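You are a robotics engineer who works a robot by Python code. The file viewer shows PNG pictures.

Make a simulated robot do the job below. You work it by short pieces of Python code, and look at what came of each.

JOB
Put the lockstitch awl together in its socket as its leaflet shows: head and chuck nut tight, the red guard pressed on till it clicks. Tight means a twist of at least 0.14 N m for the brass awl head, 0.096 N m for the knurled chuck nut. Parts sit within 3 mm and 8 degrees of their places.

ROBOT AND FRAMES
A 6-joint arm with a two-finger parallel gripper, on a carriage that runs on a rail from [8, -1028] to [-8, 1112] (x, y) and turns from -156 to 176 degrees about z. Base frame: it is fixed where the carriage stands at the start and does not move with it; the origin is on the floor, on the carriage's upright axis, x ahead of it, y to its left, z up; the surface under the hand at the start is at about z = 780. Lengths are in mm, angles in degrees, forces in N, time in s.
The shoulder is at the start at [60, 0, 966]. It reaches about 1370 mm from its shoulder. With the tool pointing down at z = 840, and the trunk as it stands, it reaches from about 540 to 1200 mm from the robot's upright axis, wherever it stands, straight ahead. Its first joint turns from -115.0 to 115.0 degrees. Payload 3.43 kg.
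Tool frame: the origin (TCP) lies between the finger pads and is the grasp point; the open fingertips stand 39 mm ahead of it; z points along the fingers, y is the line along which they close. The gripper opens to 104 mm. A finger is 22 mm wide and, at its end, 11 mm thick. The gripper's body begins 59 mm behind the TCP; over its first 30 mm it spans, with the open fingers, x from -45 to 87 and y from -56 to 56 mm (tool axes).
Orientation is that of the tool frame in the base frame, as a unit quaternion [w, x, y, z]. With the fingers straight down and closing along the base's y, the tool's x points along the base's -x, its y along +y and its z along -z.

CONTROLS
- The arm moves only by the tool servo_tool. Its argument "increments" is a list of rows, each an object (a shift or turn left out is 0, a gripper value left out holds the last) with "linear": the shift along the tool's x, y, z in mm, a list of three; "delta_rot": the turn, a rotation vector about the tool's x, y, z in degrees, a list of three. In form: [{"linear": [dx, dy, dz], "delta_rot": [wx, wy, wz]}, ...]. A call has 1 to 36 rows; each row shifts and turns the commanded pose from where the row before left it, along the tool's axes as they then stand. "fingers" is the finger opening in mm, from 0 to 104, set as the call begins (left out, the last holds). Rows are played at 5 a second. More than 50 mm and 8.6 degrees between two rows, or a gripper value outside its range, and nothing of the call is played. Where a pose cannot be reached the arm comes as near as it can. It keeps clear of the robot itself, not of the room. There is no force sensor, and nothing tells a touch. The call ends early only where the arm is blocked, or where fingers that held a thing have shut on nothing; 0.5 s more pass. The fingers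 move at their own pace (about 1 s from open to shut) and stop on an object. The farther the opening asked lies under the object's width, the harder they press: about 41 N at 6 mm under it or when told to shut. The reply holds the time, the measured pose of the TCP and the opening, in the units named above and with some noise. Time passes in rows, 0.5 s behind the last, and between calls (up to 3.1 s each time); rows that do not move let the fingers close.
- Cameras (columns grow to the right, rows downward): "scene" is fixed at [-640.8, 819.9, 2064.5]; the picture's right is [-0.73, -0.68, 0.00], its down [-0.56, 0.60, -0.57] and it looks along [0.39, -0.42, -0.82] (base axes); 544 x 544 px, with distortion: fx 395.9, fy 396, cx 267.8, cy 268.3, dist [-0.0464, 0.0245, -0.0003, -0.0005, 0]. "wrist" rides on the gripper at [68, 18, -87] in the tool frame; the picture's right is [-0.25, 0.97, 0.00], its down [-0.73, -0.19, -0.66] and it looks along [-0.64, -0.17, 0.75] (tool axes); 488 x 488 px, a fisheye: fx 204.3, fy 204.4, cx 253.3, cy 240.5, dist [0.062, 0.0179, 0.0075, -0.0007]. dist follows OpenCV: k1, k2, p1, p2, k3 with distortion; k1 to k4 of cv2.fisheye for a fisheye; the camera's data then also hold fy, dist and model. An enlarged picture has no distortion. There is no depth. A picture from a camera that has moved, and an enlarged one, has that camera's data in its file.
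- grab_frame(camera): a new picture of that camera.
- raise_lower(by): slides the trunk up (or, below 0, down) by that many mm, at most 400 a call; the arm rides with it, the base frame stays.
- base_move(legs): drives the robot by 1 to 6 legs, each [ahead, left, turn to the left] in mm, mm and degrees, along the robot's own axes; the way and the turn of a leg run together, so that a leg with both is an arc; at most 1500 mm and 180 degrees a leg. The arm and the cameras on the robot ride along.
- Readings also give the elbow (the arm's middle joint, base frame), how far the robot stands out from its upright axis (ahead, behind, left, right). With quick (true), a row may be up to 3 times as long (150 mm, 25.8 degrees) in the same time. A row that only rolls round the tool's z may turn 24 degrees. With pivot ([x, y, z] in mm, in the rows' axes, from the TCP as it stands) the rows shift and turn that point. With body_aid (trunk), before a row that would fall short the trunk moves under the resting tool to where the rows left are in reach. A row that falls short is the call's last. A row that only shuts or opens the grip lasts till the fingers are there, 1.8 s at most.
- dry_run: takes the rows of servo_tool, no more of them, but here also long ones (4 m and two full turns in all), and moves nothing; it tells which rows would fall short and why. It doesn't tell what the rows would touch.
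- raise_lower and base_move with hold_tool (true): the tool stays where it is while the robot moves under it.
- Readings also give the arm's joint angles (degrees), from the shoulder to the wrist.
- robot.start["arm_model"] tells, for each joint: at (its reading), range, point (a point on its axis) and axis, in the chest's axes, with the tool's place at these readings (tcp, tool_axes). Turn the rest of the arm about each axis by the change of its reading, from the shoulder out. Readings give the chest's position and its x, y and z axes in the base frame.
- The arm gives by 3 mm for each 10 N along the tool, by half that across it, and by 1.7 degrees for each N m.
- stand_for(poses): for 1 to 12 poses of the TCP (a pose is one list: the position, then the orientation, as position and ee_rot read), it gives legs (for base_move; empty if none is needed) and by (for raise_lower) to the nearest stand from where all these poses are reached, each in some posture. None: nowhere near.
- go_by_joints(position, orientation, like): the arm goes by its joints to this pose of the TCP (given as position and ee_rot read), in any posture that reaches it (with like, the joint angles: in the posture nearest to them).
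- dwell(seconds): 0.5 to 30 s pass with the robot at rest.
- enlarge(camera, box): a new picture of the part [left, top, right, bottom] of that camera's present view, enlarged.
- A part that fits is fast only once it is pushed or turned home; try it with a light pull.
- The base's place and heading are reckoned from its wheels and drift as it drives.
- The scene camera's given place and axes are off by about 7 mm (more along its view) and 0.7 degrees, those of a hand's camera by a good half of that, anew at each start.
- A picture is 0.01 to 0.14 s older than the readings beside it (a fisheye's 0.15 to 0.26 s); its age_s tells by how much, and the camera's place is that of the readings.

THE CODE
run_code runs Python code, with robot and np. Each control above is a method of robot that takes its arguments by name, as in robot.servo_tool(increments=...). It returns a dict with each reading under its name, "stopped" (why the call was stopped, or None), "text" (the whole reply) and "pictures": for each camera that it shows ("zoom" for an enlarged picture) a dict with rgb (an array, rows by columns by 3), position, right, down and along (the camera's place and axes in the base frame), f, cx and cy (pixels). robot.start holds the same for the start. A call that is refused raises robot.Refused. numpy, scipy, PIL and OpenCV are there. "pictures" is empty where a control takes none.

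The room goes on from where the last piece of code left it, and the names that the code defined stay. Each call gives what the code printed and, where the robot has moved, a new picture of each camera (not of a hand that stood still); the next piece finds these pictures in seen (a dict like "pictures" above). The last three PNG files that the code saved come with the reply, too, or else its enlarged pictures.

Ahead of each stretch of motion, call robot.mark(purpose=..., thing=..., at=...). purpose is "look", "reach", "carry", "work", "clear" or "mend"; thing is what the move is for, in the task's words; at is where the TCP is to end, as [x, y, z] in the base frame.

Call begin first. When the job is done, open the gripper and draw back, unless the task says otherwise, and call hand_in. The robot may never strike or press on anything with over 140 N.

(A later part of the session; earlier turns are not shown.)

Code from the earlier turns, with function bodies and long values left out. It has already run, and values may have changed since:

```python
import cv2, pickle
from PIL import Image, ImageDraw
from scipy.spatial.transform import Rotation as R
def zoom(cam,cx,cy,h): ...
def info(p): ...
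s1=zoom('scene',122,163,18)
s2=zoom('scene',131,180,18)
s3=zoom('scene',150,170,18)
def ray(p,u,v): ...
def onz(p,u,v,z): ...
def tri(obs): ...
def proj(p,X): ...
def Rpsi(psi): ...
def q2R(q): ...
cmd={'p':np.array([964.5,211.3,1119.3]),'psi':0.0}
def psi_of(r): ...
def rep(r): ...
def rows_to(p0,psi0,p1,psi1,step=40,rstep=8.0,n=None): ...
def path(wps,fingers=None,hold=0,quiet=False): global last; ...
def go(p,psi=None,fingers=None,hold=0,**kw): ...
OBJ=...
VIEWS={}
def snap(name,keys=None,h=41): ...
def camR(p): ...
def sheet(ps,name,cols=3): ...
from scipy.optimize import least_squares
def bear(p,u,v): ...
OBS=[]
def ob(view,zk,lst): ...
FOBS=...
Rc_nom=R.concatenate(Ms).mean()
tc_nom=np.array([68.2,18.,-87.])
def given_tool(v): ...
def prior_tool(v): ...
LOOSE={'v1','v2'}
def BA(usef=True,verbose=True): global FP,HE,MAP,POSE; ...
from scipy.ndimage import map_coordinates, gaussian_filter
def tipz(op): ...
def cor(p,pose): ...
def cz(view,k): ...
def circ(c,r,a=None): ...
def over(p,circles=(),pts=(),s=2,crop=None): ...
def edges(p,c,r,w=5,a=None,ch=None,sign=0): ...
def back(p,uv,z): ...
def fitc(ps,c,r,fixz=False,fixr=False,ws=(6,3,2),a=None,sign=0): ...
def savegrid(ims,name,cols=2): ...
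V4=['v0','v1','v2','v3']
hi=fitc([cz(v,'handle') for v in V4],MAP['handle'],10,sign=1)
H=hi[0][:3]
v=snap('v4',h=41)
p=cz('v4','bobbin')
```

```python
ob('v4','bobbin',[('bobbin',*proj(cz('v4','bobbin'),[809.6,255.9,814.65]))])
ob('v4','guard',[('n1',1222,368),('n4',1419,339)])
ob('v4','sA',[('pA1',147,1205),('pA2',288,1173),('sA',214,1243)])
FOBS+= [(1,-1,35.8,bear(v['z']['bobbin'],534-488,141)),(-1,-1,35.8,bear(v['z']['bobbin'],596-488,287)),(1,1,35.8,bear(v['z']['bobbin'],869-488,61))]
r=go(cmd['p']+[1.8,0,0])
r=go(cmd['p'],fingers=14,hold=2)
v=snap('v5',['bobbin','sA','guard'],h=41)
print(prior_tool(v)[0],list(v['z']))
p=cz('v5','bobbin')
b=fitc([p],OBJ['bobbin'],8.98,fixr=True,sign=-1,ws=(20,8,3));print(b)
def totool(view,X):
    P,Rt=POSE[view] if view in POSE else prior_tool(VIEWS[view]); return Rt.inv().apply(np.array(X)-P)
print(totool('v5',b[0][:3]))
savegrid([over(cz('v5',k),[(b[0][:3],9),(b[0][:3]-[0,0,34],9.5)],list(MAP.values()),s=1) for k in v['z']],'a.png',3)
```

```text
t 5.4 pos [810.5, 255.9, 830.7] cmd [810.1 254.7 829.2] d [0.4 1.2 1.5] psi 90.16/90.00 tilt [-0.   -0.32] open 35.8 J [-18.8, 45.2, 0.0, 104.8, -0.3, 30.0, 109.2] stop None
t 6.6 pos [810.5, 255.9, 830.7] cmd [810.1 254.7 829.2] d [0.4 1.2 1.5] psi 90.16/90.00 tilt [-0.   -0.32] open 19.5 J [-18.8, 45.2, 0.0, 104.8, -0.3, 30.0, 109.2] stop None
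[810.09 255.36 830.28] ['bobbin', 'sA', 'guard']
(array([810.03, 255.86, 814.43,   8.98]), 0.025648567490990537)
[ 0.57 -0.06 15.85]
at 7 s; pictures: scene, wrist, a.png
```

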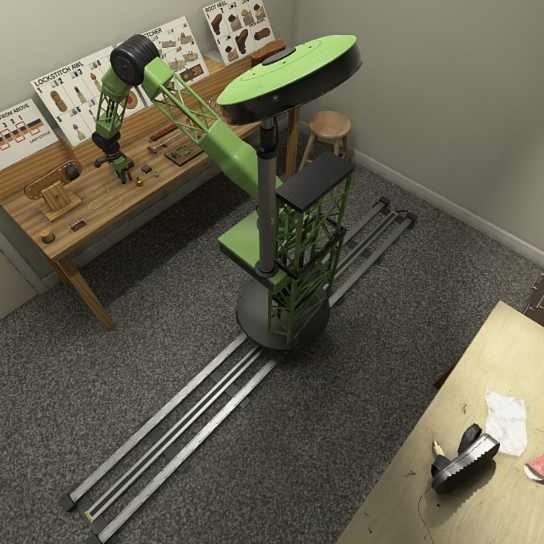

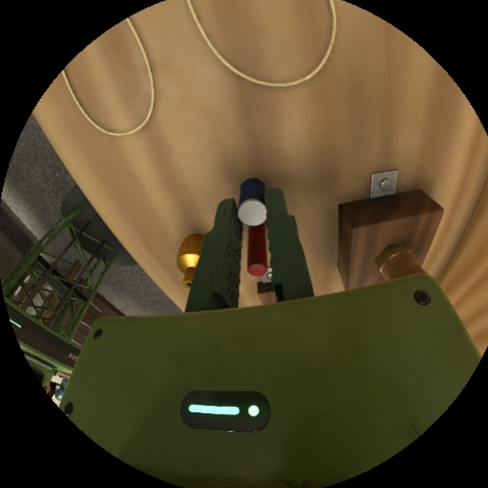

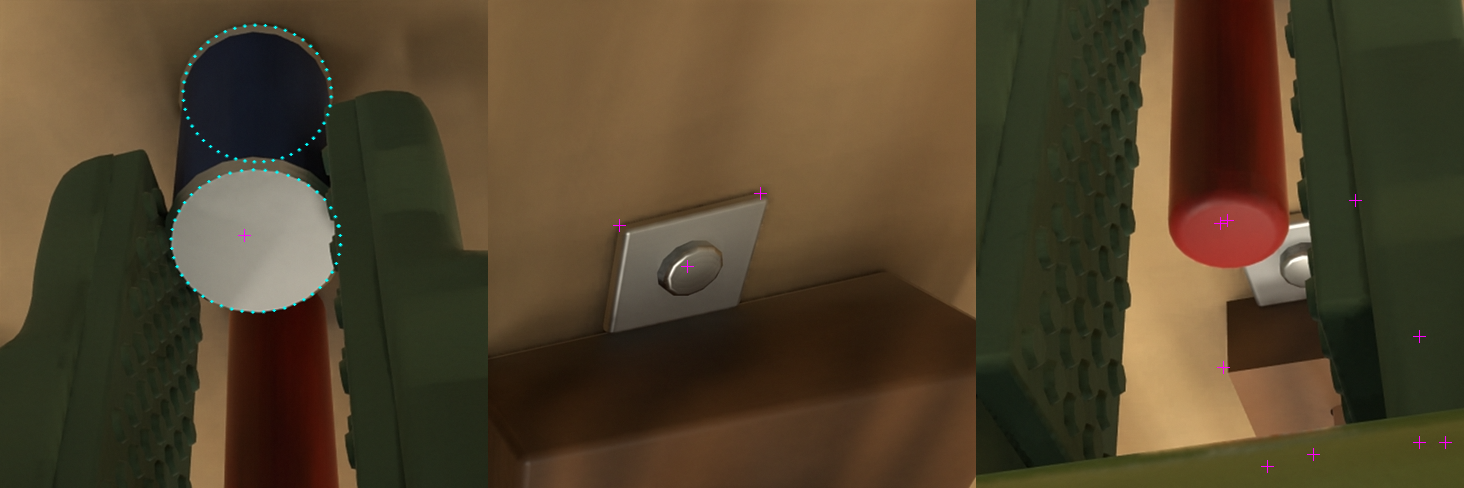

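```python
BOB=totool('v5',b[0][:3])
robot.mark(purpose='carry',thing='bobbin',at=[913,188,897])
r=path([([810.1,254.7,875],90,{'step':25}),([835,238,918],90,{'step':30}),([880,208,940],90,{'step':30}),([913.8,186,940],90,{'step':25}),([913.8,186,923.5],90,{'step':10})],hold=2)
v=snap('v6',['handle','sA','needle','guard','head','nut'],h=41)
v['z']['c']=zoom('wrist',253,195,45)
print(prior_tool(v)[0],list(v['z']))
def fromtool(view,x):
    P,Rt=POSE[view] if view in POSE else prior_tool(VIEWS[view]); return P+Rt.apply(x)
p=cz('v6','c')
b=fitc([p],fromtool('v6',BOB),8.98,fixr=True,sign=-1,ws=(12,6,3));print(b,totool('v6',b[0][:3]))
Image.fromarray(over(p,[(b[0][:3],9),(b[0][:3]-[0,0,34],9.5),(H,10.28),(H,12.8),(H-[0,0,9],15.9)])).save('b.png')
savegrid([over(cz('v6',k),[],list(MAP.values()),s=1) for k in v['z'] if k!='c'],'a.png',3)
sc=zoom('scene',118,151,12);Image.fromarray(sc['rgb']).save('c.png')
```

```text
t 9.1 pos [914.1, 186.6, 924.7] cmd [913.8 186.  923.5] d [0.3 0.6 1.2] psi 90.16/90.00 tilt [-0.   -0.16] open 19.5 J [-12.4, 44.2, 0.0, 90.5, -0.2, 45.3, 102.6] stop None
[913.4  187.26 924.23] ['handle', 'sA', 'needle', 'guard', 'head', 'nut', 'c']
(array([913.27, 187.64, 908.04,   8.98]), 0.036189671453674244) [ 0.42 -0.14 16.18]
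at 9 s; pictures: scene, wrist, b.png, a.png, c.png
```

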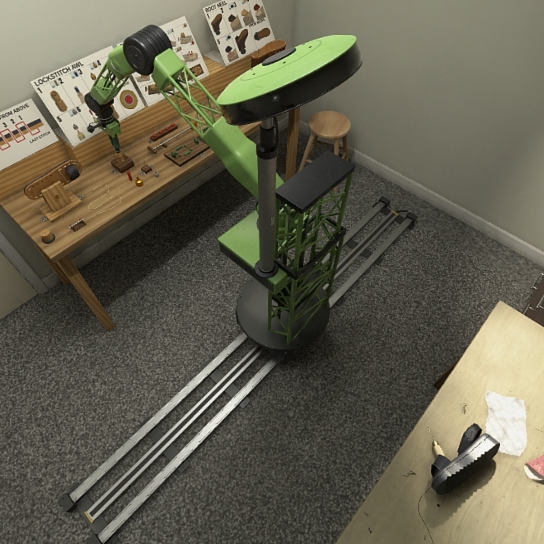

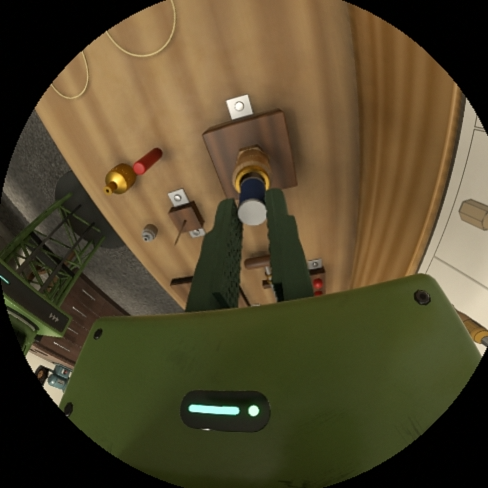

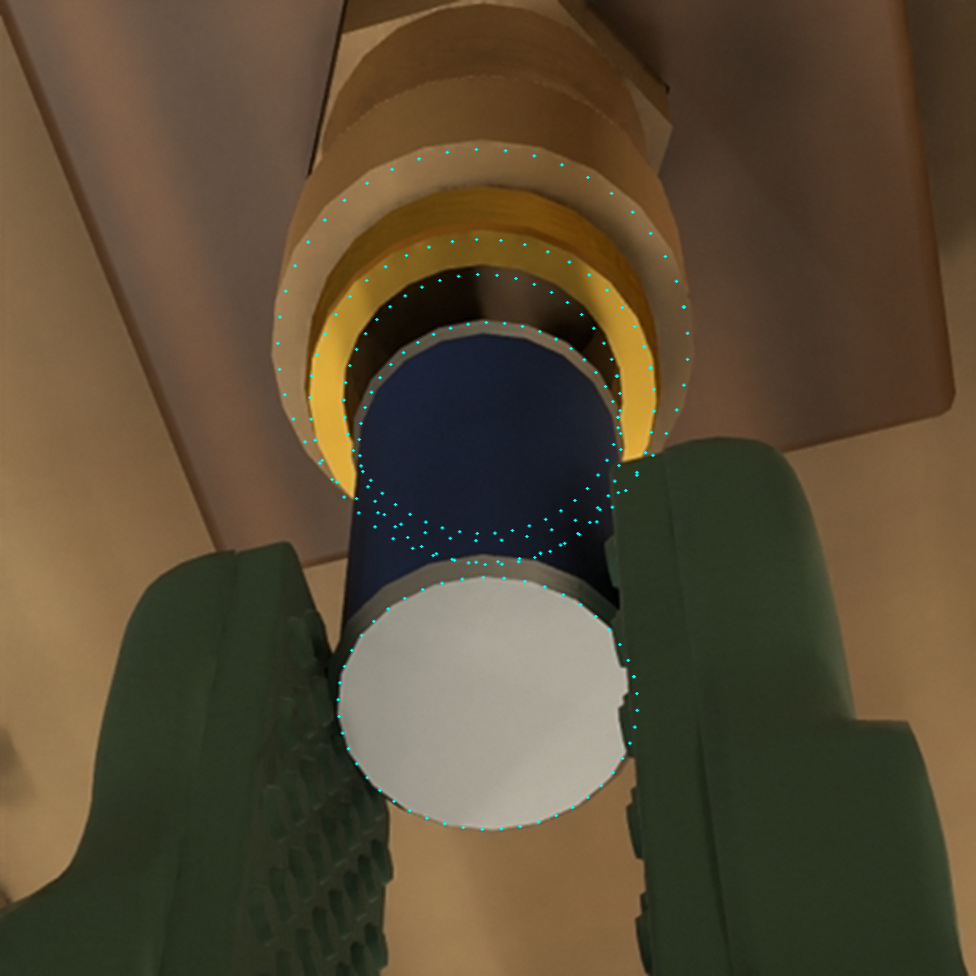

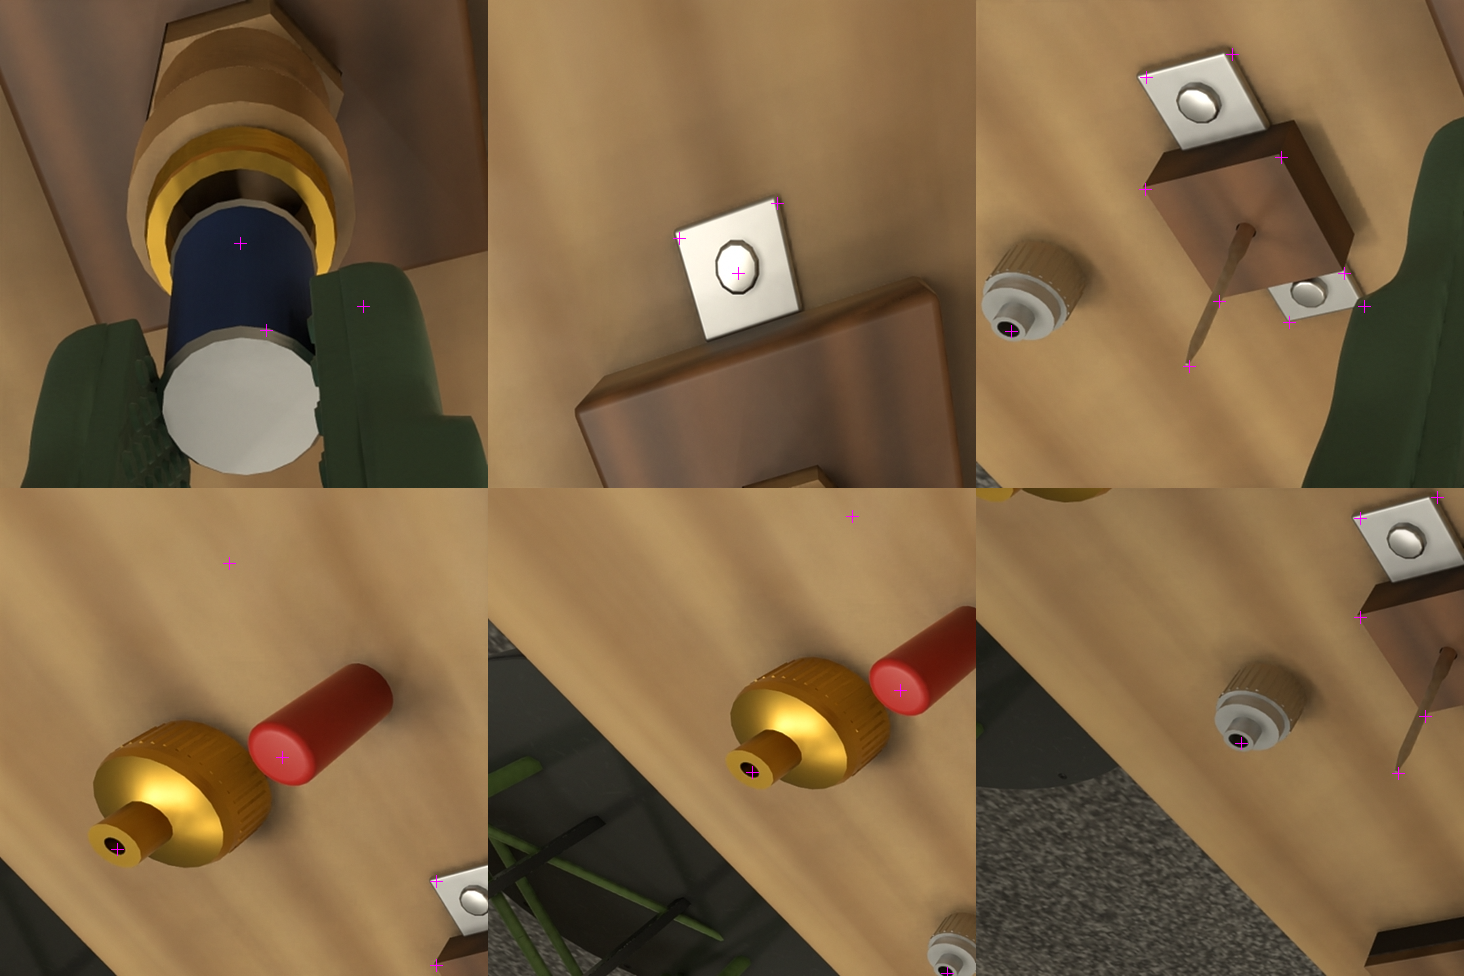

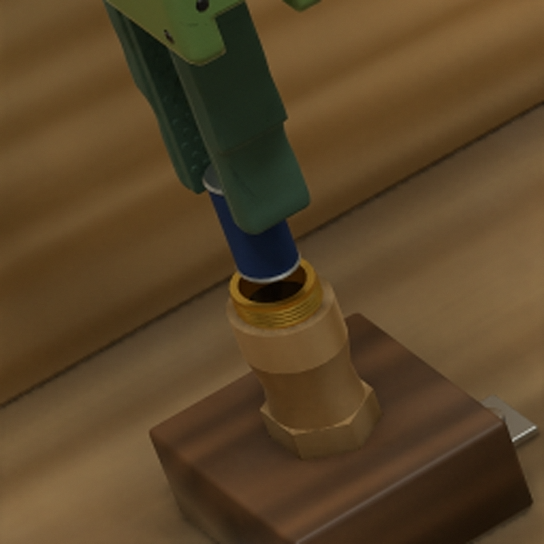

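```python
p=cz('v6','c')
near=np.radians(np.linspace(-20,170,50))
h=fitc([p],H,10.28,fixz=True,sign=1,a=near,ws=(8,3,2));print(h)
ob('v6','c',[('handle',*proj(p,h[0][:3]))])
ob('v6','sA',[('pA1',676,233),('pA2',777,197),('sA',737.5,267.5)])
ob('v6','needle',[('n1',1144,187),('n2',1218,299),('n3',1345,270),('n4',1281,154),('ntip',1187,364),('nut',1008,328)])
ob('v6','guard',[('head',114,846),('guard',280,754)])
OBS[:]=[o for o in OBS if not(o[1]=='handle' and o[0] in V4) and o[1][0]!='q']
for vv in V4:
    pp=cz(vv,'handle');hh=fitc([pp],H,10.28,fixz=True,sign=1);ob(vv,'handle',[('handle',*proj(pp,hh[0][:3]))])
BA()
SOBS=[(s1,'handle',212,101),(s2,'bobbin',139,237),(s2,'guard',232,153),(s2,'head',369,236),(s3,'nut',361,307),(s3,'ntip',175,118),(s1,'sA',156,383),(s3,'n1',203,292),(s3,'n2',292,237),(s3,'n3',223,188),(s3,'n4',134,242)]
def scor(p,x=None):
    x=SX if x is None else x
    q=dict(p);M=R.from_rotvec(x[3:],degrees=True).as_matrix()@camR(p);q['position']=p['position']+x[:3];q['right'],q['down'],q['along']=M.T;return q
def scal():
    global SX
    s=least_squares(lambda x:np.r_[np.ravel([proj(scor(p,x),MAP[n])-[u,v] for p,n,u,v in SOBS]),x[:3]/7,x[3:]/.7],np.zeros(6));SX=s.x;print(SX,s.fun[:-6])
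scal()
H=MAP['handle']
p=cz('v6','c');b=fitc([p],fromtool('v6',BOB),8.98,fixr=True,sign=-1,ws=(12,6,3));print('bob top',b,totool('v6',b[0][:3]))
sc=zoom('scene',118,151,6);q=scor(sc);print(q['f'])
Image.fromarray(over(q,[(b[0][:3]-[0,0,34],9.5),(H,12.8)])).save('a.png')
```

```text
(array([913.  , 188.83, 868.7 ,  10.32]), 0.03212662979518388)
cost 26.200540620847125 he [-0.65  0.09 -1.77  0.13  0.06  0.12 10.37  0.91 39.09  0.36] sd [0.43 0.36 0.86 0.11 0.11 0.12 0.1  0.16 0.69 0.01]
rms 0.7190548745078073 [(('v3', 'pA1'), 3.0), (('v4', 'sA'), 1.3), (('v6', 'n3'), 1.2), (('v1', 'nut'), 1.2), (('v1', 'pA1'), 1.2)] fing [0.78 2.29 0.65 0.87 0.4  1.19 0.45 0.39 0.65 0.47]
v0 dv [-0.41  0.07 -0.07 -0.01  0.03 -0.05] vs cmd [ 0.1   0.43 -0.06] [-0.01 -0.03 -0.08]
v1 dv [ 2.17 -1.3   4.86 -0.05 -0.05  1.62] vs cmd [4.87 0.4  4.41] [-0.21 -0.28  1.63]
v2 dv [ 1.4  -0.28  2.48  0.08  0.06  0.97] vs cmd [2.04 1.47 2.03] [-0.14 -0.07  0.64]
v3 dv [ 0.48 -0.08  0.24  0.02 -0.04  0.03] vs cmd [ 1.25  2.03 -0.25] [-0.24 -0.1  -0.12]
v4 dv [-0.01  0.44 -0.34  0.    0.03  0.07] vs cmd [-0.64  1.84 -0.92] [-0.27 -0.   -0.04]
v6 dv [-0.07 -0.42  0.11 -0.03  0.04 -0.02] vs cmd [-0.47  0.85  0.84] [-0.19  0.01 -0.19]
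bobbin [809.74 257.14 815.4 ] [0.37 0.5  1.12]
guard [803.82 221.89 829.37] [0.37 0.51 1.05]
handle [913.06 188.86 869.94] [0.33 0.52 1.02]
head [746.46 212.48 825.94] [0.58 0.59 1.19]
n1 [785.61 146.75 796.91] [0.48 0.67 1.15]
n2 [785.59 110.72 796.91] [0.54 0.77 1.22]
n3 [821.45 110.65 796.63] [0.49 0.75 1.22]
n4 [821.35 146.44 796.61] [0.43 0.65 1.15]
ntip [803.44 128.66 845.85] [0.44 0.67 1.07]
nut [734.06 121.15 805.54] [0.63 0.79 1.21]
pA1 [901.54 250.1  782.85] [0.35 0.48 1.16]
pA2 [924.61 250.1  782.88] [0.37 0.49 1.18]
pB1 [901.98 127.78 783.73] [0.47 0.91 1.97]
pB2 [924.92 127.28 782.64] [0.51 0.93 2.03]
sA [913.02 240.86 785.97] [0.36 0.49 1.16]
[ 9.18  8.55 16.78 -0.44  0.27 -0.17] [ 0.46 -1.12 -0.89 -0.84 -1.49  1.7   0.28 -1.45 -0.99  0.11  0.57  0.01
  0.51  2.54 -1.19  0.32  0.34  0.46  1.48 -0.84  0.93 -0.91]
bob top (array([913.23, 187.46, 908.45,   8.98]), 0.03394214746892388) [ 0.66 -0.11 15.89]
6077.3
at 9 s; pictures: a.png
```

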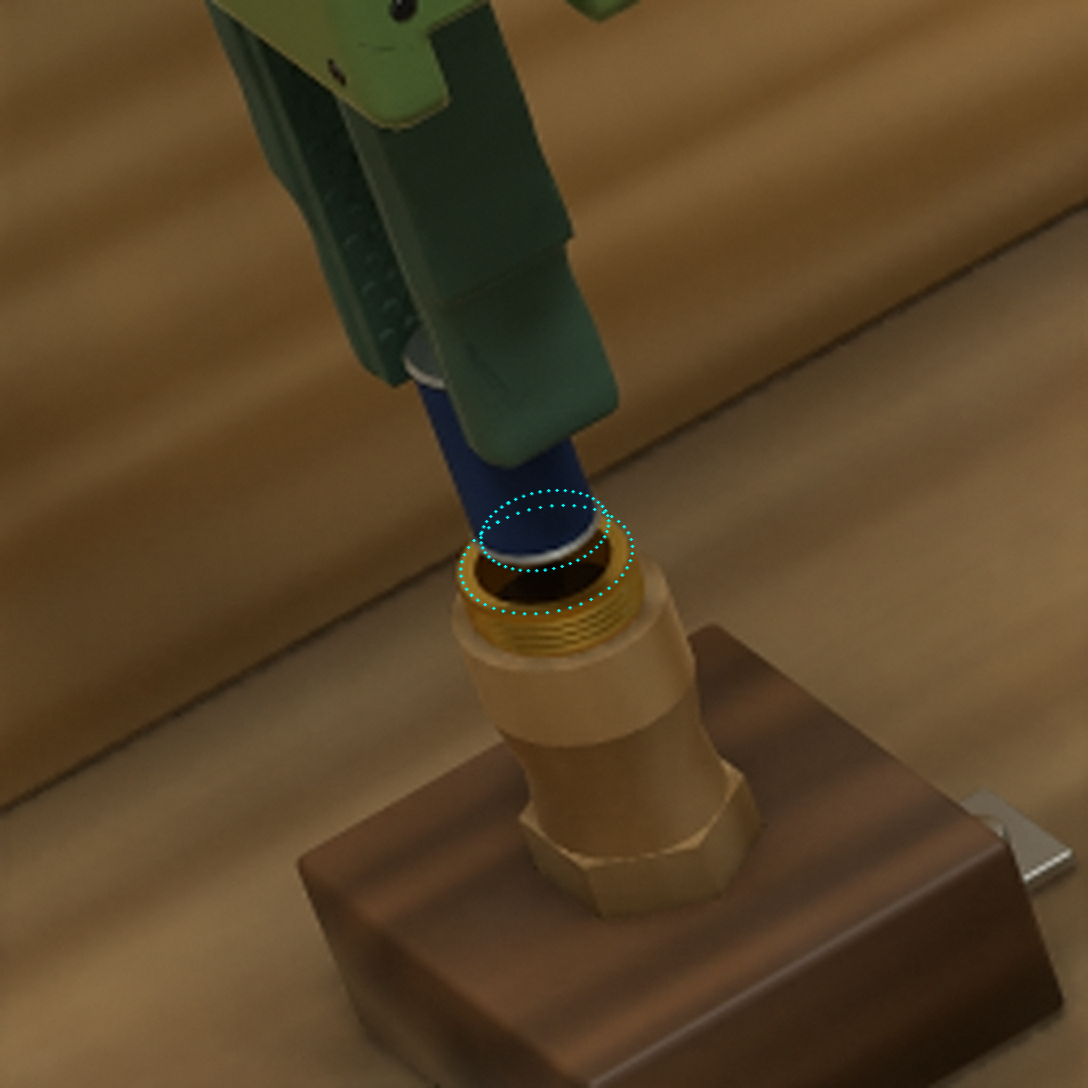

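```python
r=go(cmd['p']+[-0.1,1.1,-3.2],hold=1)
v=snap('v7',[],h=41);v['z']['c']=zoom('wrist',253,195,45)
p=cz('v7','c');print(prior_tool(v)[0])
b=fitc([p],fromtool('v7',BOB),8.98,fixr=True,sign=-1,ws=(12,6,3));print('bob top',b,totool('v7',b[0][:3]))
h=fitc([p],H,10.28,fixz=True,sign=1,a=np.radians(np.linspace(20,130,50)),ws=(8,3,2));print(h)
h2=fitc([p],H-[0,0,9],15.9,fixz=True,a=near,ws=(8,3,2));print(h2)
sc=zoom('scene',118,151,6);q=scor(sc)
savegrid([over(p,[(b[0][:3],9),(b[0][:3]-[0,0,34],9.5),(h2[0][:3]+[0,0,9],10.28),(h2[0][:3],h2[0][3])]),over(q,[(b[0][:3]-[0,0,34],9.5),(H,12.8)],s=4)[600:1600,600:1600]],'a.png')
```

```text
t 9.6 pos [914.5, 187.2, 919.9] cmd [913.7 187.1 920.3] d [ 0.8  0.1 -0.4] psi 90.16/90.00 tilt [-0.   -0.32] open 19.5 J [-12.4, 44.3, 0.0, 90.7, -0.2, 45.0, 102.7] stop None
[913.25 187.17 920.25]
bob top (array([913.17, 187.82, 904.45,   8.98]), 0.032512059839550744) [ 0.73 -0.08 15.8 ]
(array([914.02, 189.95, 869.94,  10.03]), 0.032055335154414166)
(array([913.84, 189.36, 860.94,  15.97]), 0.03336324279219571)
at 10 s; pictures: scene, wrist, a.png
```

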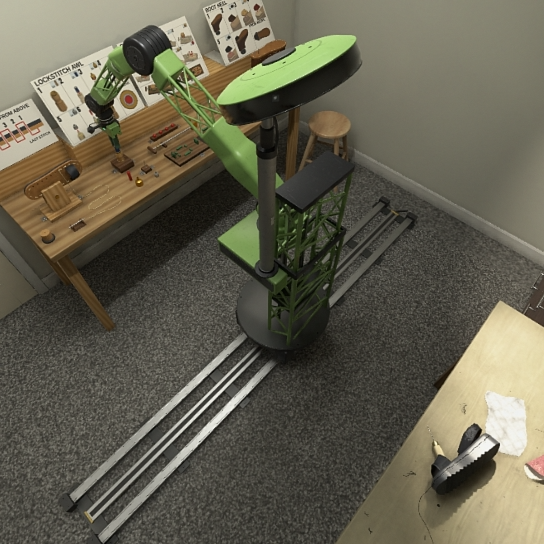

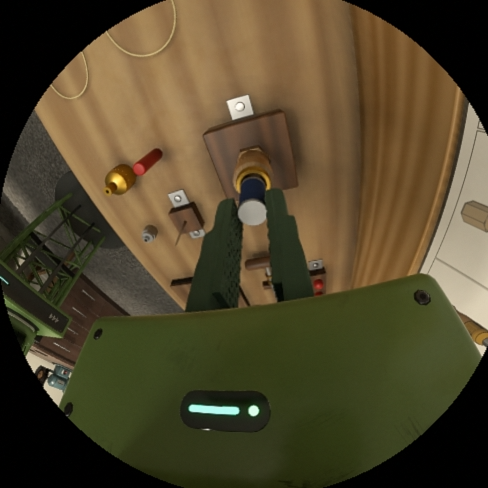

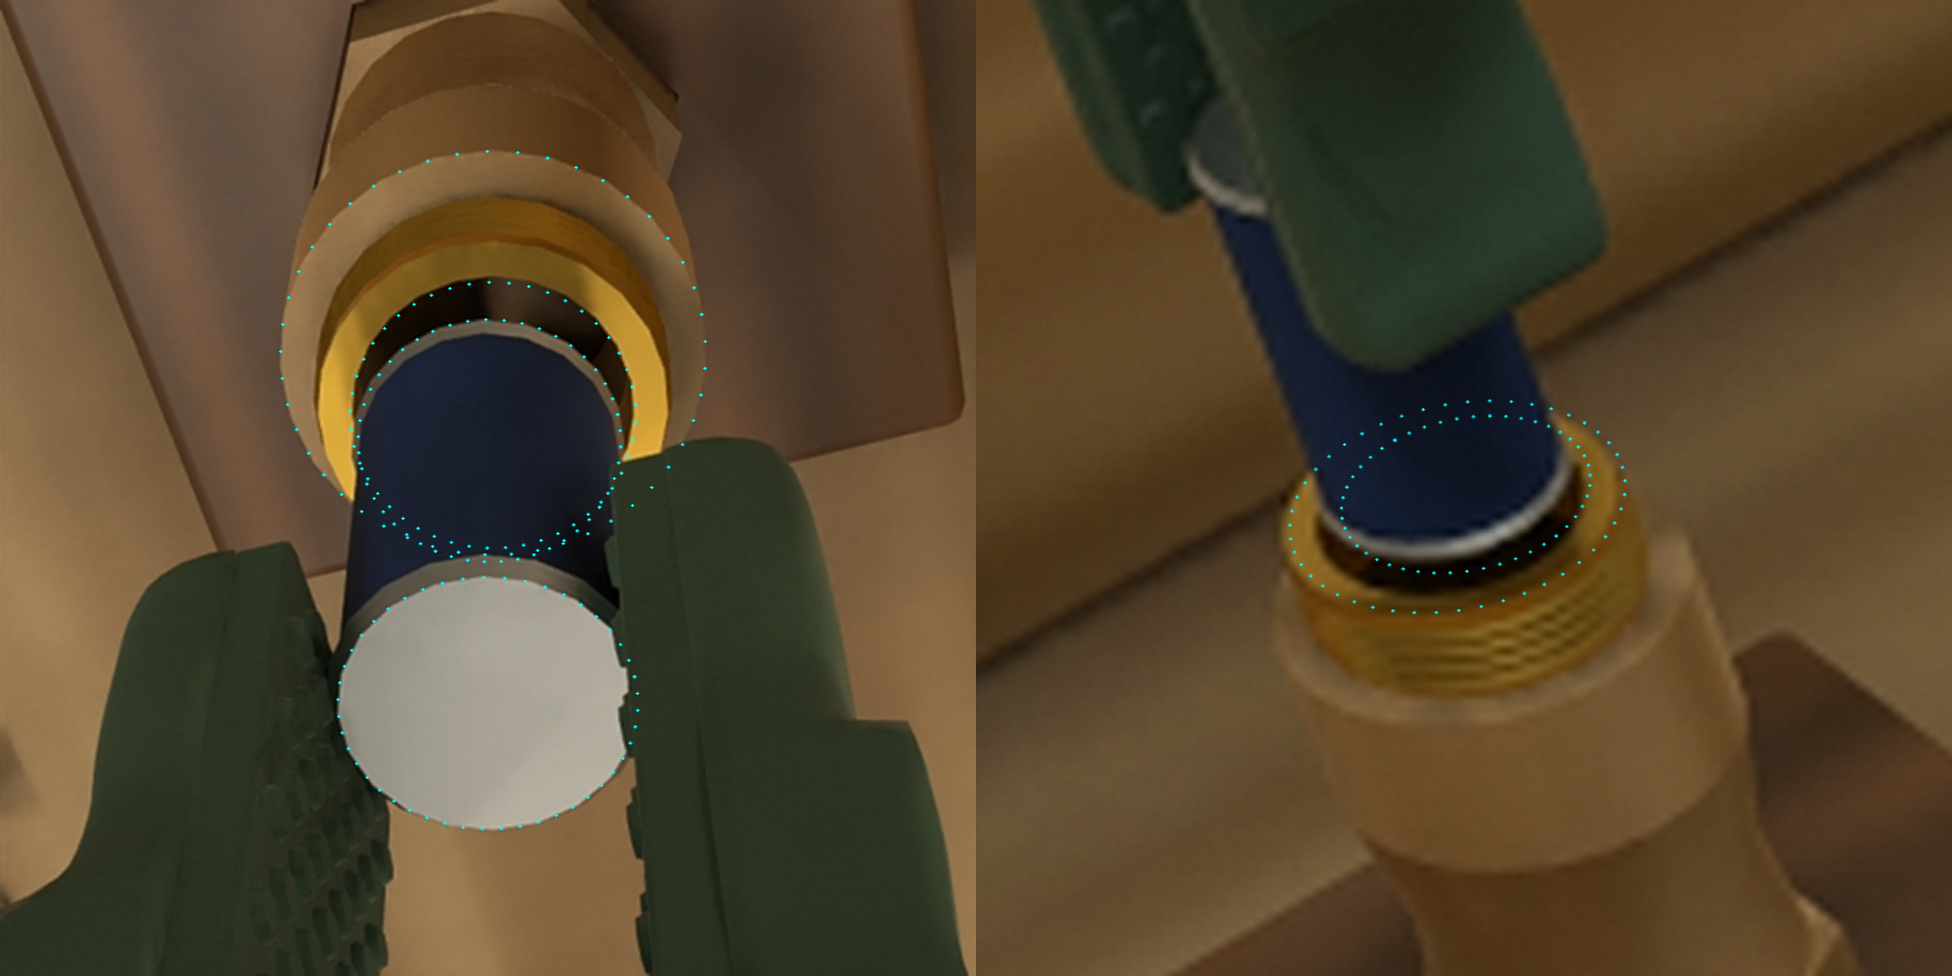

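```python
def rel(cams,T):
    # cams: (camera position, apparent target point, apparent held point); returns held - target
    A=np.zeros((3,3));bb=np.zeros(3);rs=[]
    for o,t,hh in cams:
        dt=(t-o)/np.linalg.norm(t-o);o2=T-dt*np.linalg.norm(T-o);d=(hh-o)/np.linalg.norm(hh-o)
        M=np.eye(3)-np.outer(d,d);A+=M;bb+=M@o2;rs.append((o2,d))
    X=np.linalg.solve(A,bb);return X-T,[round(float(np.linalg.norm(np.cross(X-o,d))),2) for o,d in rs]
snear=np.radians(np.linspace(158-80,158+80,40))
hs=fitc([q],H,10.28,fixz=True,fixr=True,sign=1,a=snear,ws=(4,2,1.5));print(hs)
bs=fitc([q],b[0][:3]-[0,0,34]+[0.5,1.4,1.3],9.5,fixz=True,fixr=True,sign=-1,a=snear,ws=(3,2,1.5));print(bs)
h=fitc([p],H+[.8,.8,0],10.28,fixz=True,fixr=True,sign=1,a=np.radians(np.linspace(-10,160,50)),ws=(5,3,2));print(h)
bw=fitc([p],b[0][:3]-[0,0,34],9.5,fixz=True,fixr=True,sign=-1,a=np.radians(np.linspace(10,140,50)),ws=(3,2));print(bw)
print(rel([(p['position'],h[0][:3],bw[0][:3]),(q['position'],hs[0][:3],bs[0][:3])],H))
Image.fromarray(over(q,[(bs[0][:3],9.5),(hs[0][:3],10.28)],s=4)[700:1500,700:1500]).save('a.png')
```

```text
(array([913.03, 189.45, 869.94,  10.28]), 0.06306712439539197)
(array([914.01, 188.59, 871.75,   9.5 ]), 0.05977000142603117)
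(array([913.94, 189.66, 869.94,  10.28]), 0.05266819895822383)
(array([913.09, 187.83, 870.45,   9.5 ]), 0.07037293160383484)
(array([-0.5 , -0.41,  3.05]), [0.18, 0.18])
at 10 s; pictures: a.png
```

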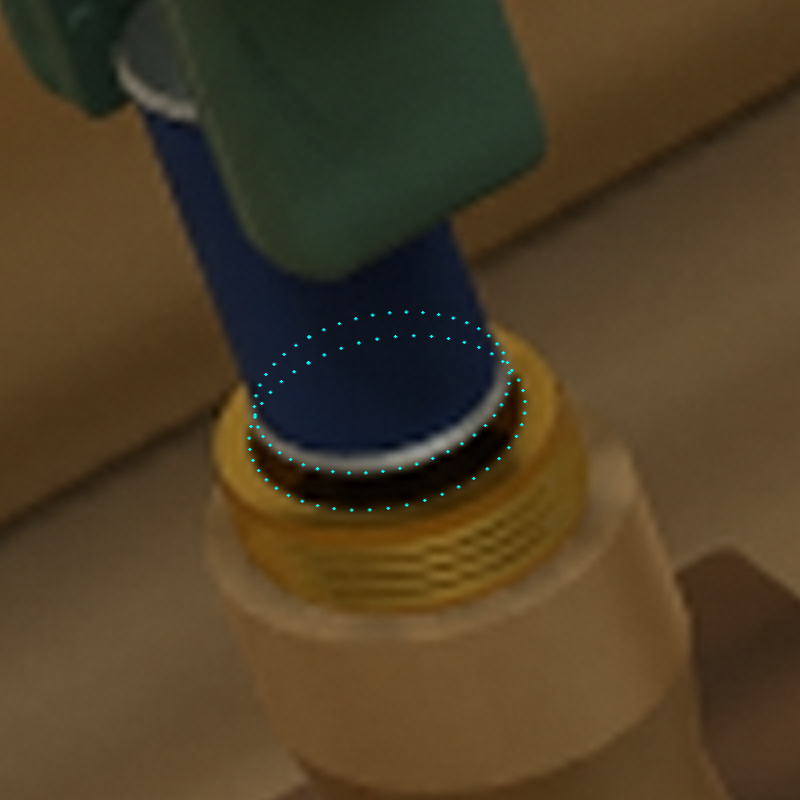

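```python
c0=cmd['p'].copy()
r=path([(c0+[0.5,0.4,-1],None),(c0+[0.5,0.4,-8],None,{'step':3.5})])
if r['position'][2]-cmd['p'][2]<2.5:
    r=go(c0+[0.5,0.4,-24.3],step=6,hold=1)
v=snap('v8',[],h=41);v['z']['c']=zoom('wrist',253,200,45)
p=cz('v8','c');print(prior_tool(v)[0])
b=fitc([p],fromtool('v8',BOB),8.98,fixr=True,sign=-1,ws=(12,6,3));print('bob top',b,totool('v8',b[0][:3]))
sc=zoom('scene',118,151,6);q=scor(sc)
savegrid([over(p,[(H,10.28)]),over(q)],'a.png')
```

```text
t 10.7 pos [914.1, 187.7, 912.9] cmd [914.2 187.5 912.3] d [-0.1  0.2  0.6] psi 90.16/90.00 tilt [-0.   -0.32] open 19.5 J [-12.5, 44.8, 0.0, 90.7, -0.2, 44.5, 102.7] stop None
t 11.8 pos [913.7, 188.6, 897.6] cmd [914.2 187.5 896. ] d [-0.5  1.1  1.6] psi 90.16/90.00 tilt [-0.   -0.32] open 19.5 J [-12.4, 45.7, 0.0, 91.2, -0.2, 43.1, 102.7] stop None
[913.5  188.25 896.78]
bob top (array([913.41, 188.86, 880.92,   8.98]), 0.03159039515471562) [ 0.68 -0.1  15.85]
at 12 s; pictures: scene, wrist, a.png
```

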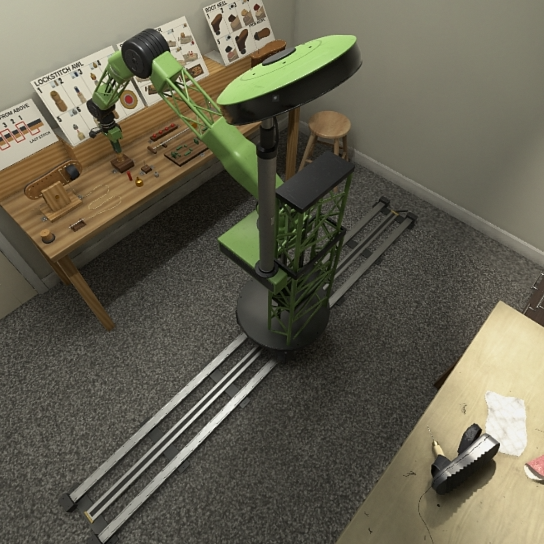

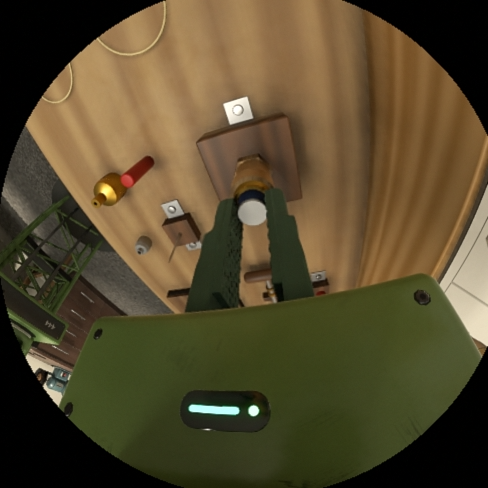

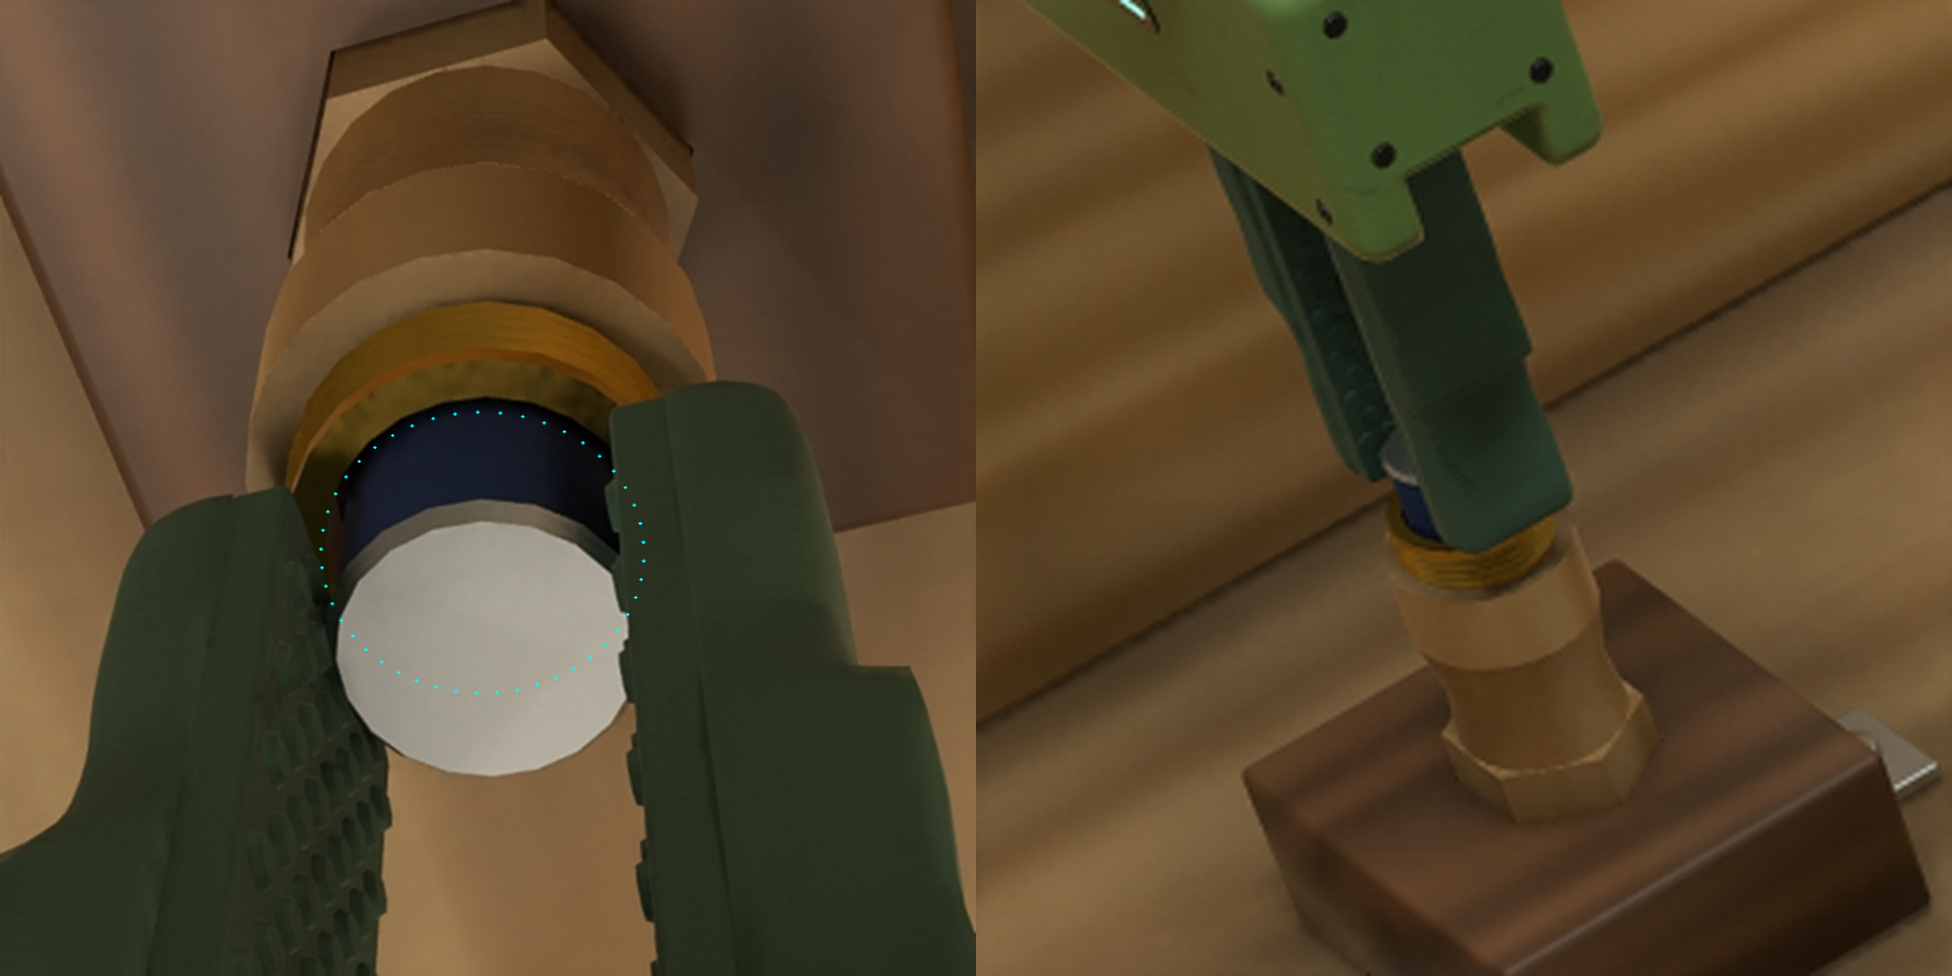

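```python
v=VIEWS['v8']
v['z']['head']=zoom('wrist',108,190,28);v['z']['nut']=zoom('wrist',143,244,20);v['z']['needle']=zoom('wrist',178,236,32);v['z']['guard']=zoom('wrist',138,172,25)
def aim(p,X,f=None,n=700,span=60):
    # upright virtual camera aimed at X
    o=p['position'];a=np.array(X,float)-o;D=np.linalg.norm(a);a/=D
    rt=np.cross(a,[0,0,1.]);rt/=np.linalg.norm(rt);dn=np.cross(a,rt)
    f=n*D/span
    q={'position':o,'right':rt,'down':dn,'along':a,'f':f,'cx':(n-1)/2,'cy':(n-1)/2}
    K=lambda p:np.array([[p['f'],0,p['cx']],[0,p['f'],p['cy']],[0,0,1]])
    Hm=K(p)@camR(p).T@camR(q)@np.linalg.inv(K(q))
    q['rgb']=cv2.warpPerspective(p['rgb'],Hm,(n,n),flags=cv2.INTER_CUBIC|cv2.WARP_INVERSE_MAP);return q
def prof(T,lst): return [(np.array(T)-[0,0,d],r) for d,r in lst]
HD=MAP['head'];NT=MAP['nut'];GD=MAP['guard']
hp=[(0,5.8),(13,6),(21,16),(45,17)];npf=[(0,4),(6,4.2),(6,8.5),(10,10),(24,10.5)];gp=[(1.5,7),(48,7)]
ims=[over(aim(cz('v6','head'),HD-[0,0,22]),prof(HD,hp),s=1),over(aim(scor(s2),HD-[0,0,22]),prof(HD,hp),s=1),over(aim(scor(s2),GD-[0,0,22]),prof(GD,gp),s=1),
     over(aim(cz('v3','nut'),NT-[0,0,12],span=36),prof(NT,npf),s=1),over(aim(cz('v8','nut'),NT-[0,0,12],span=36),prof(NT,npf),s=1),over(aim(cz('v8','needle'),MAP['ntip']-[0,0,25],span=50),prof(MAP['ntip'],[(0,.3),(10,1.5),(20,1.5),(30,1.5),(40,2),(49,2.3)]),s=1)]
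savegrid(ims,'a.png',3)
lf=zoom('scene',108,66,18);lf2=zoom('scene',85,80,18)
savegrid([lf['rgb'],lf2['rgb'],zoom('scene',78,130,18)['rgb'],zoom('scene',105,112,20)['rgb']],'b.png')
```

```text
at 12 s; pictures: b.png
```

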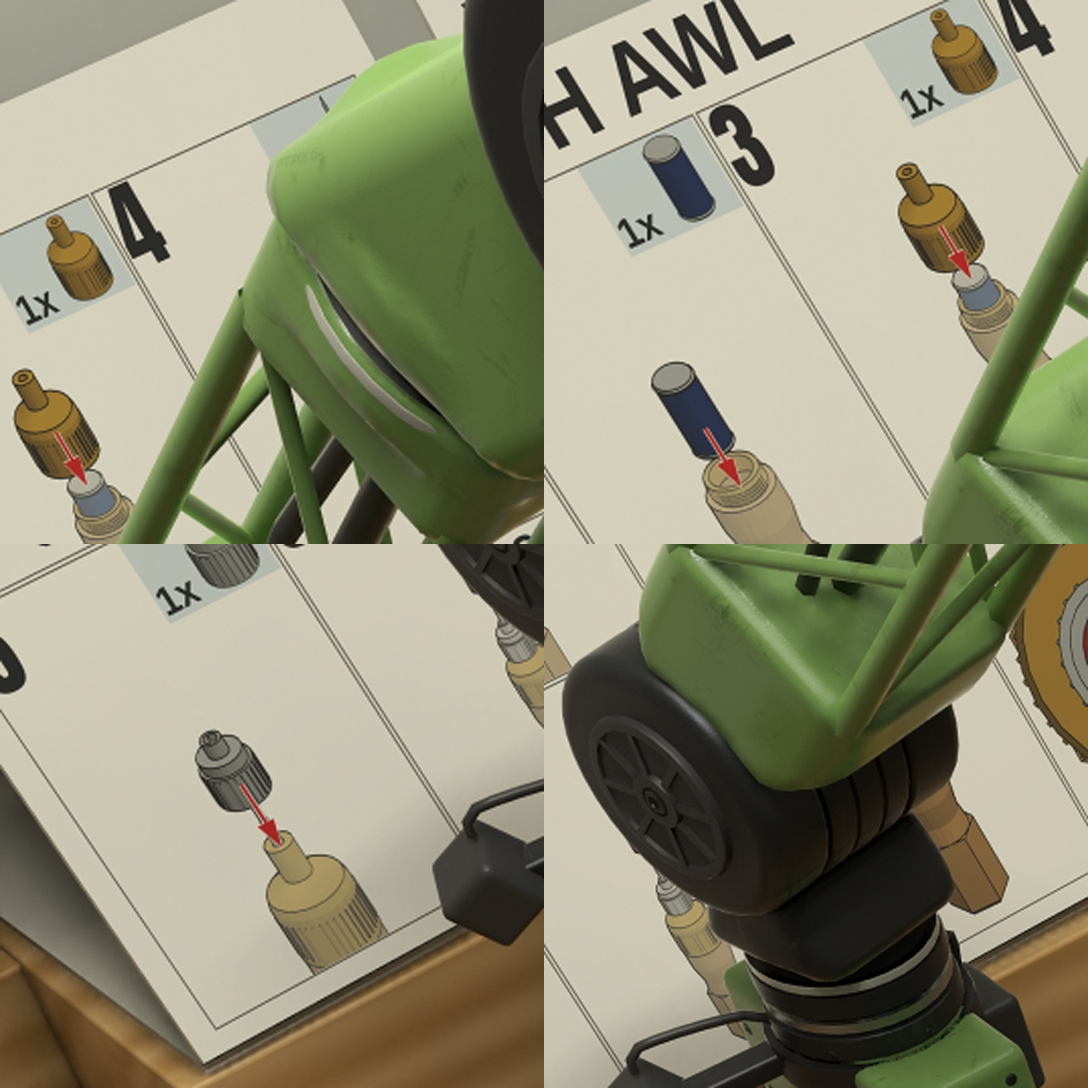

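View /workdir/runs/start0/a.png

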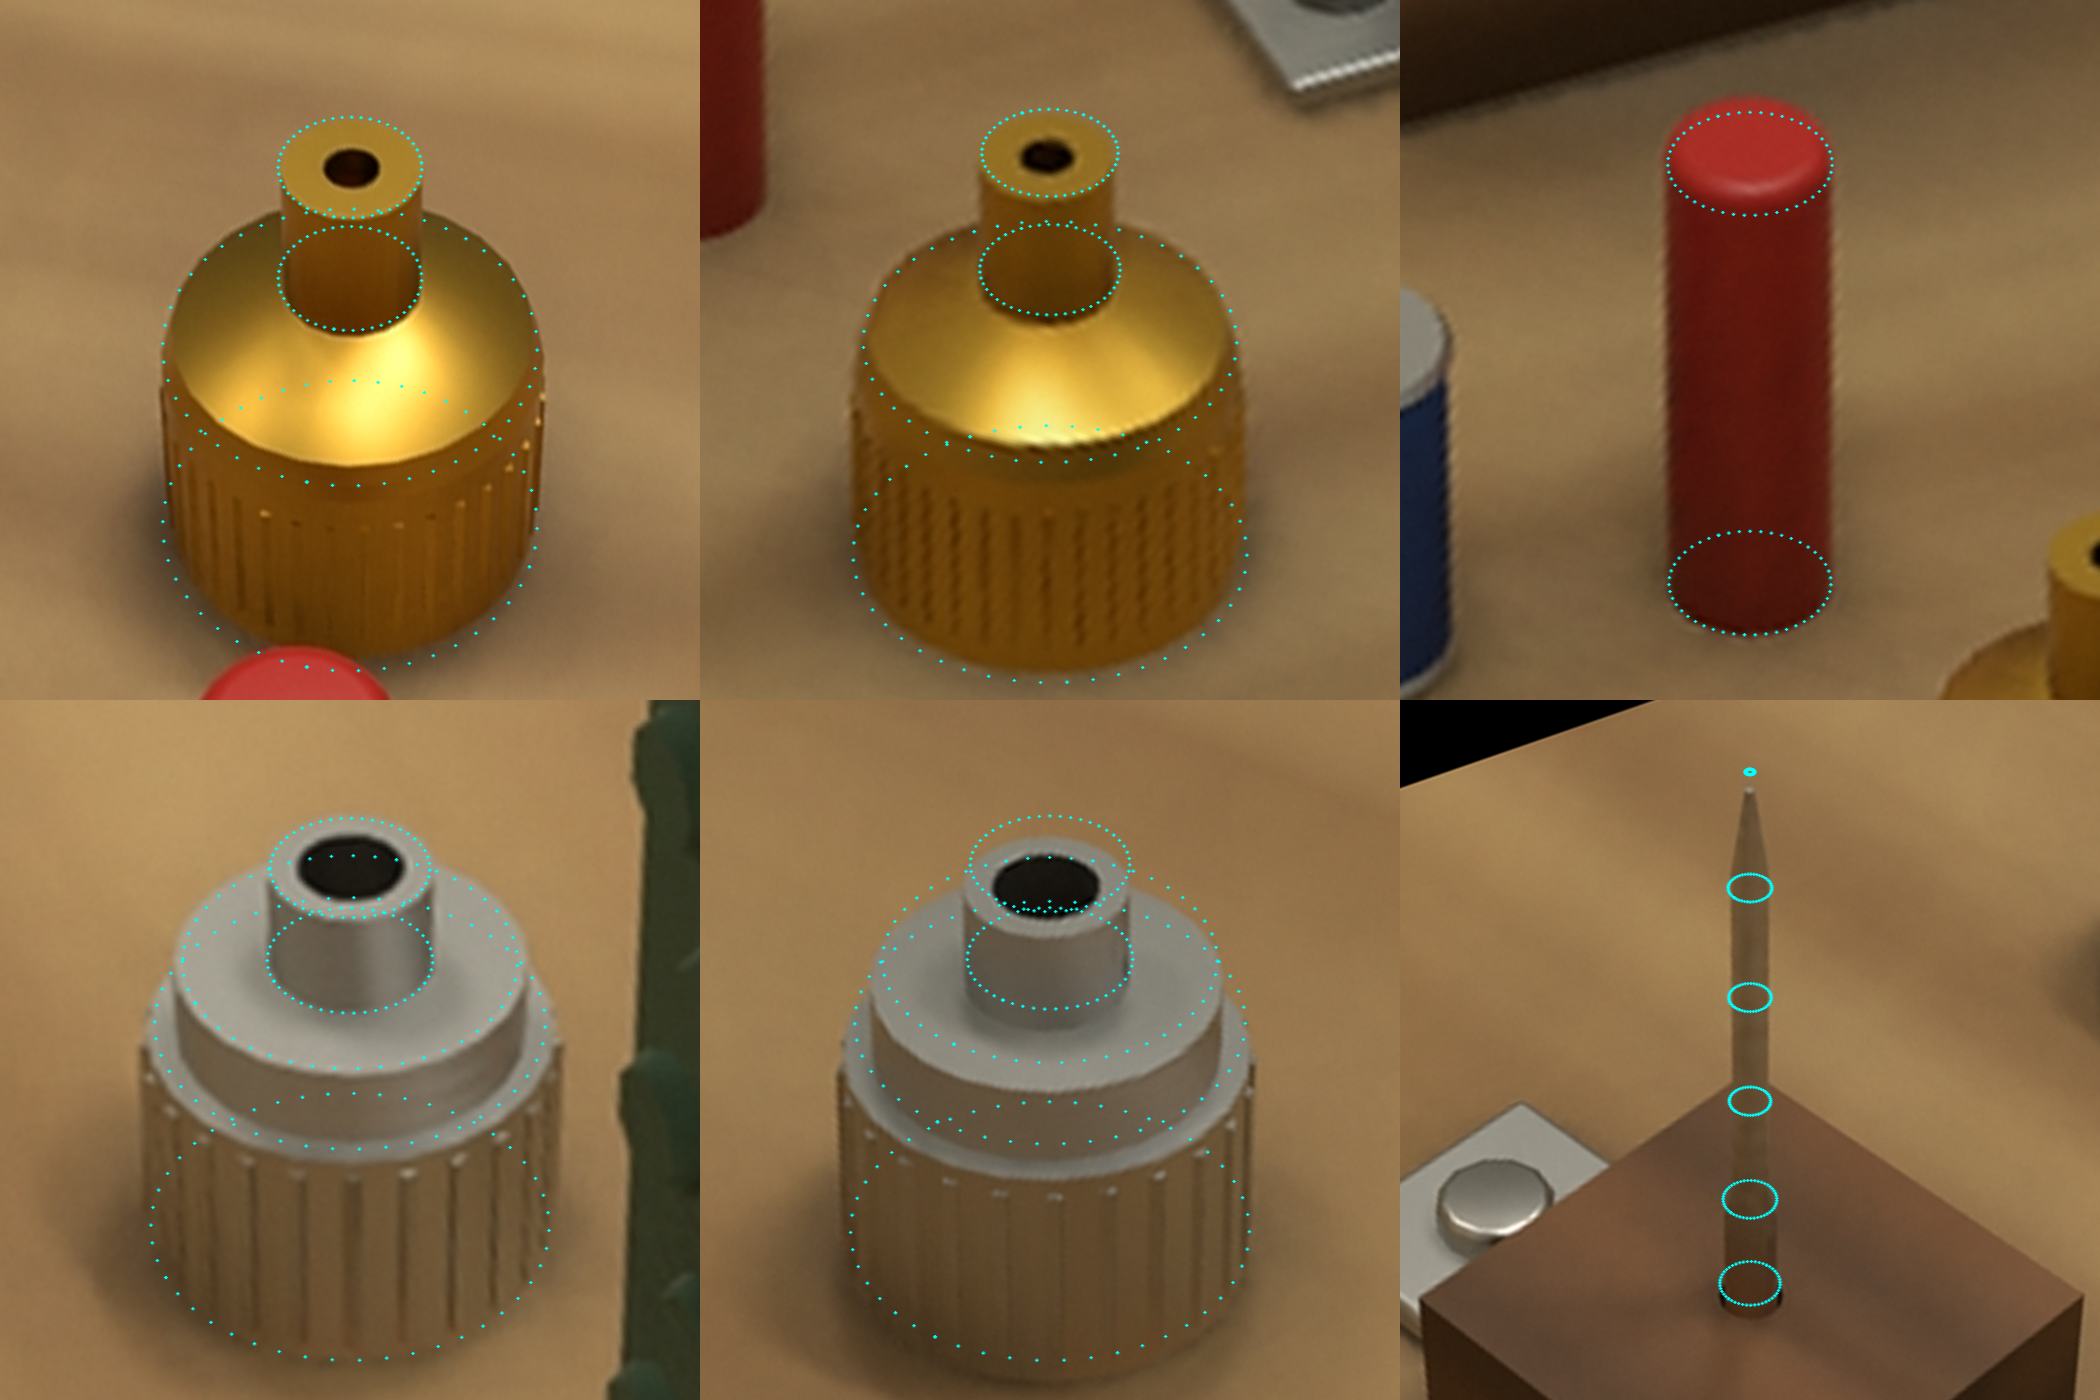

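```python
w=cor(VIEWS['v6']['full'],POSE['v6']);print('shelf foot',onz(w,357,170,781))
robot.mark(purpose='clear',thing='bobbin',at=[914,188,935])
r=go(cmd['p'],fingers=27)
robot.mark(purpose='reach',thing='brass awl head',at=[746,212,815])
r=go([914.2,187.5,920],90,step=25,quiet=True)
r=path([([895,190,938],66),([790,206,925],-10),([746.4,211.4,895],-45),([746.4,211.4,865],-45,{'step':15})],fingers=48,hold=2)
v=snap('v9',['handle','sA','needle','guard','head','nut'],h=36)
print(prior_tool(v)[0],list(v['z']))
savegrid([over(cz('v9',k),[],list(MAP.values()),s=1) for k in v['z']],'a.png',3)
```

```text
shelf foot [1034.82  138.96  781.  ]
t 12.3 pos [913.6, 188.6, 897.7] cmd [914.2 187.5 896. ] d [-0.6  1.1  1.7] psi 90.16/90.00 tilt [ 0.08 -0.24] open 27.3 J [-12.4, 45.7, 0.0, 91.2, -0.2, 43.1, 102.7] stop None
Traceback (most recent call last):
  File "code24", line 6, in <module>
    r=go([914.2,187.5,920],90,step=25,quiet=True)
  File "code7", line 36, in go
    def go(p,psi=None,fingers=None,hold=0,**kw): return path([(p,psi,kw)],fingers,hold)
                                                        ~~~~^^^^^^^^^^^^^^^^^^^^^^^^^^^
  File "code7", line 27, in path
    rows+=rows_to(p,ps,p1,ps1,**kw);p=p1;ps=ps1
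          ~~~~~~~^^^^^^^^^^^^^^^^^^
TypeError: rows_to() got an unexpected keyword argument 'quiet'
at 12 s; pictures: scene, wrist
```

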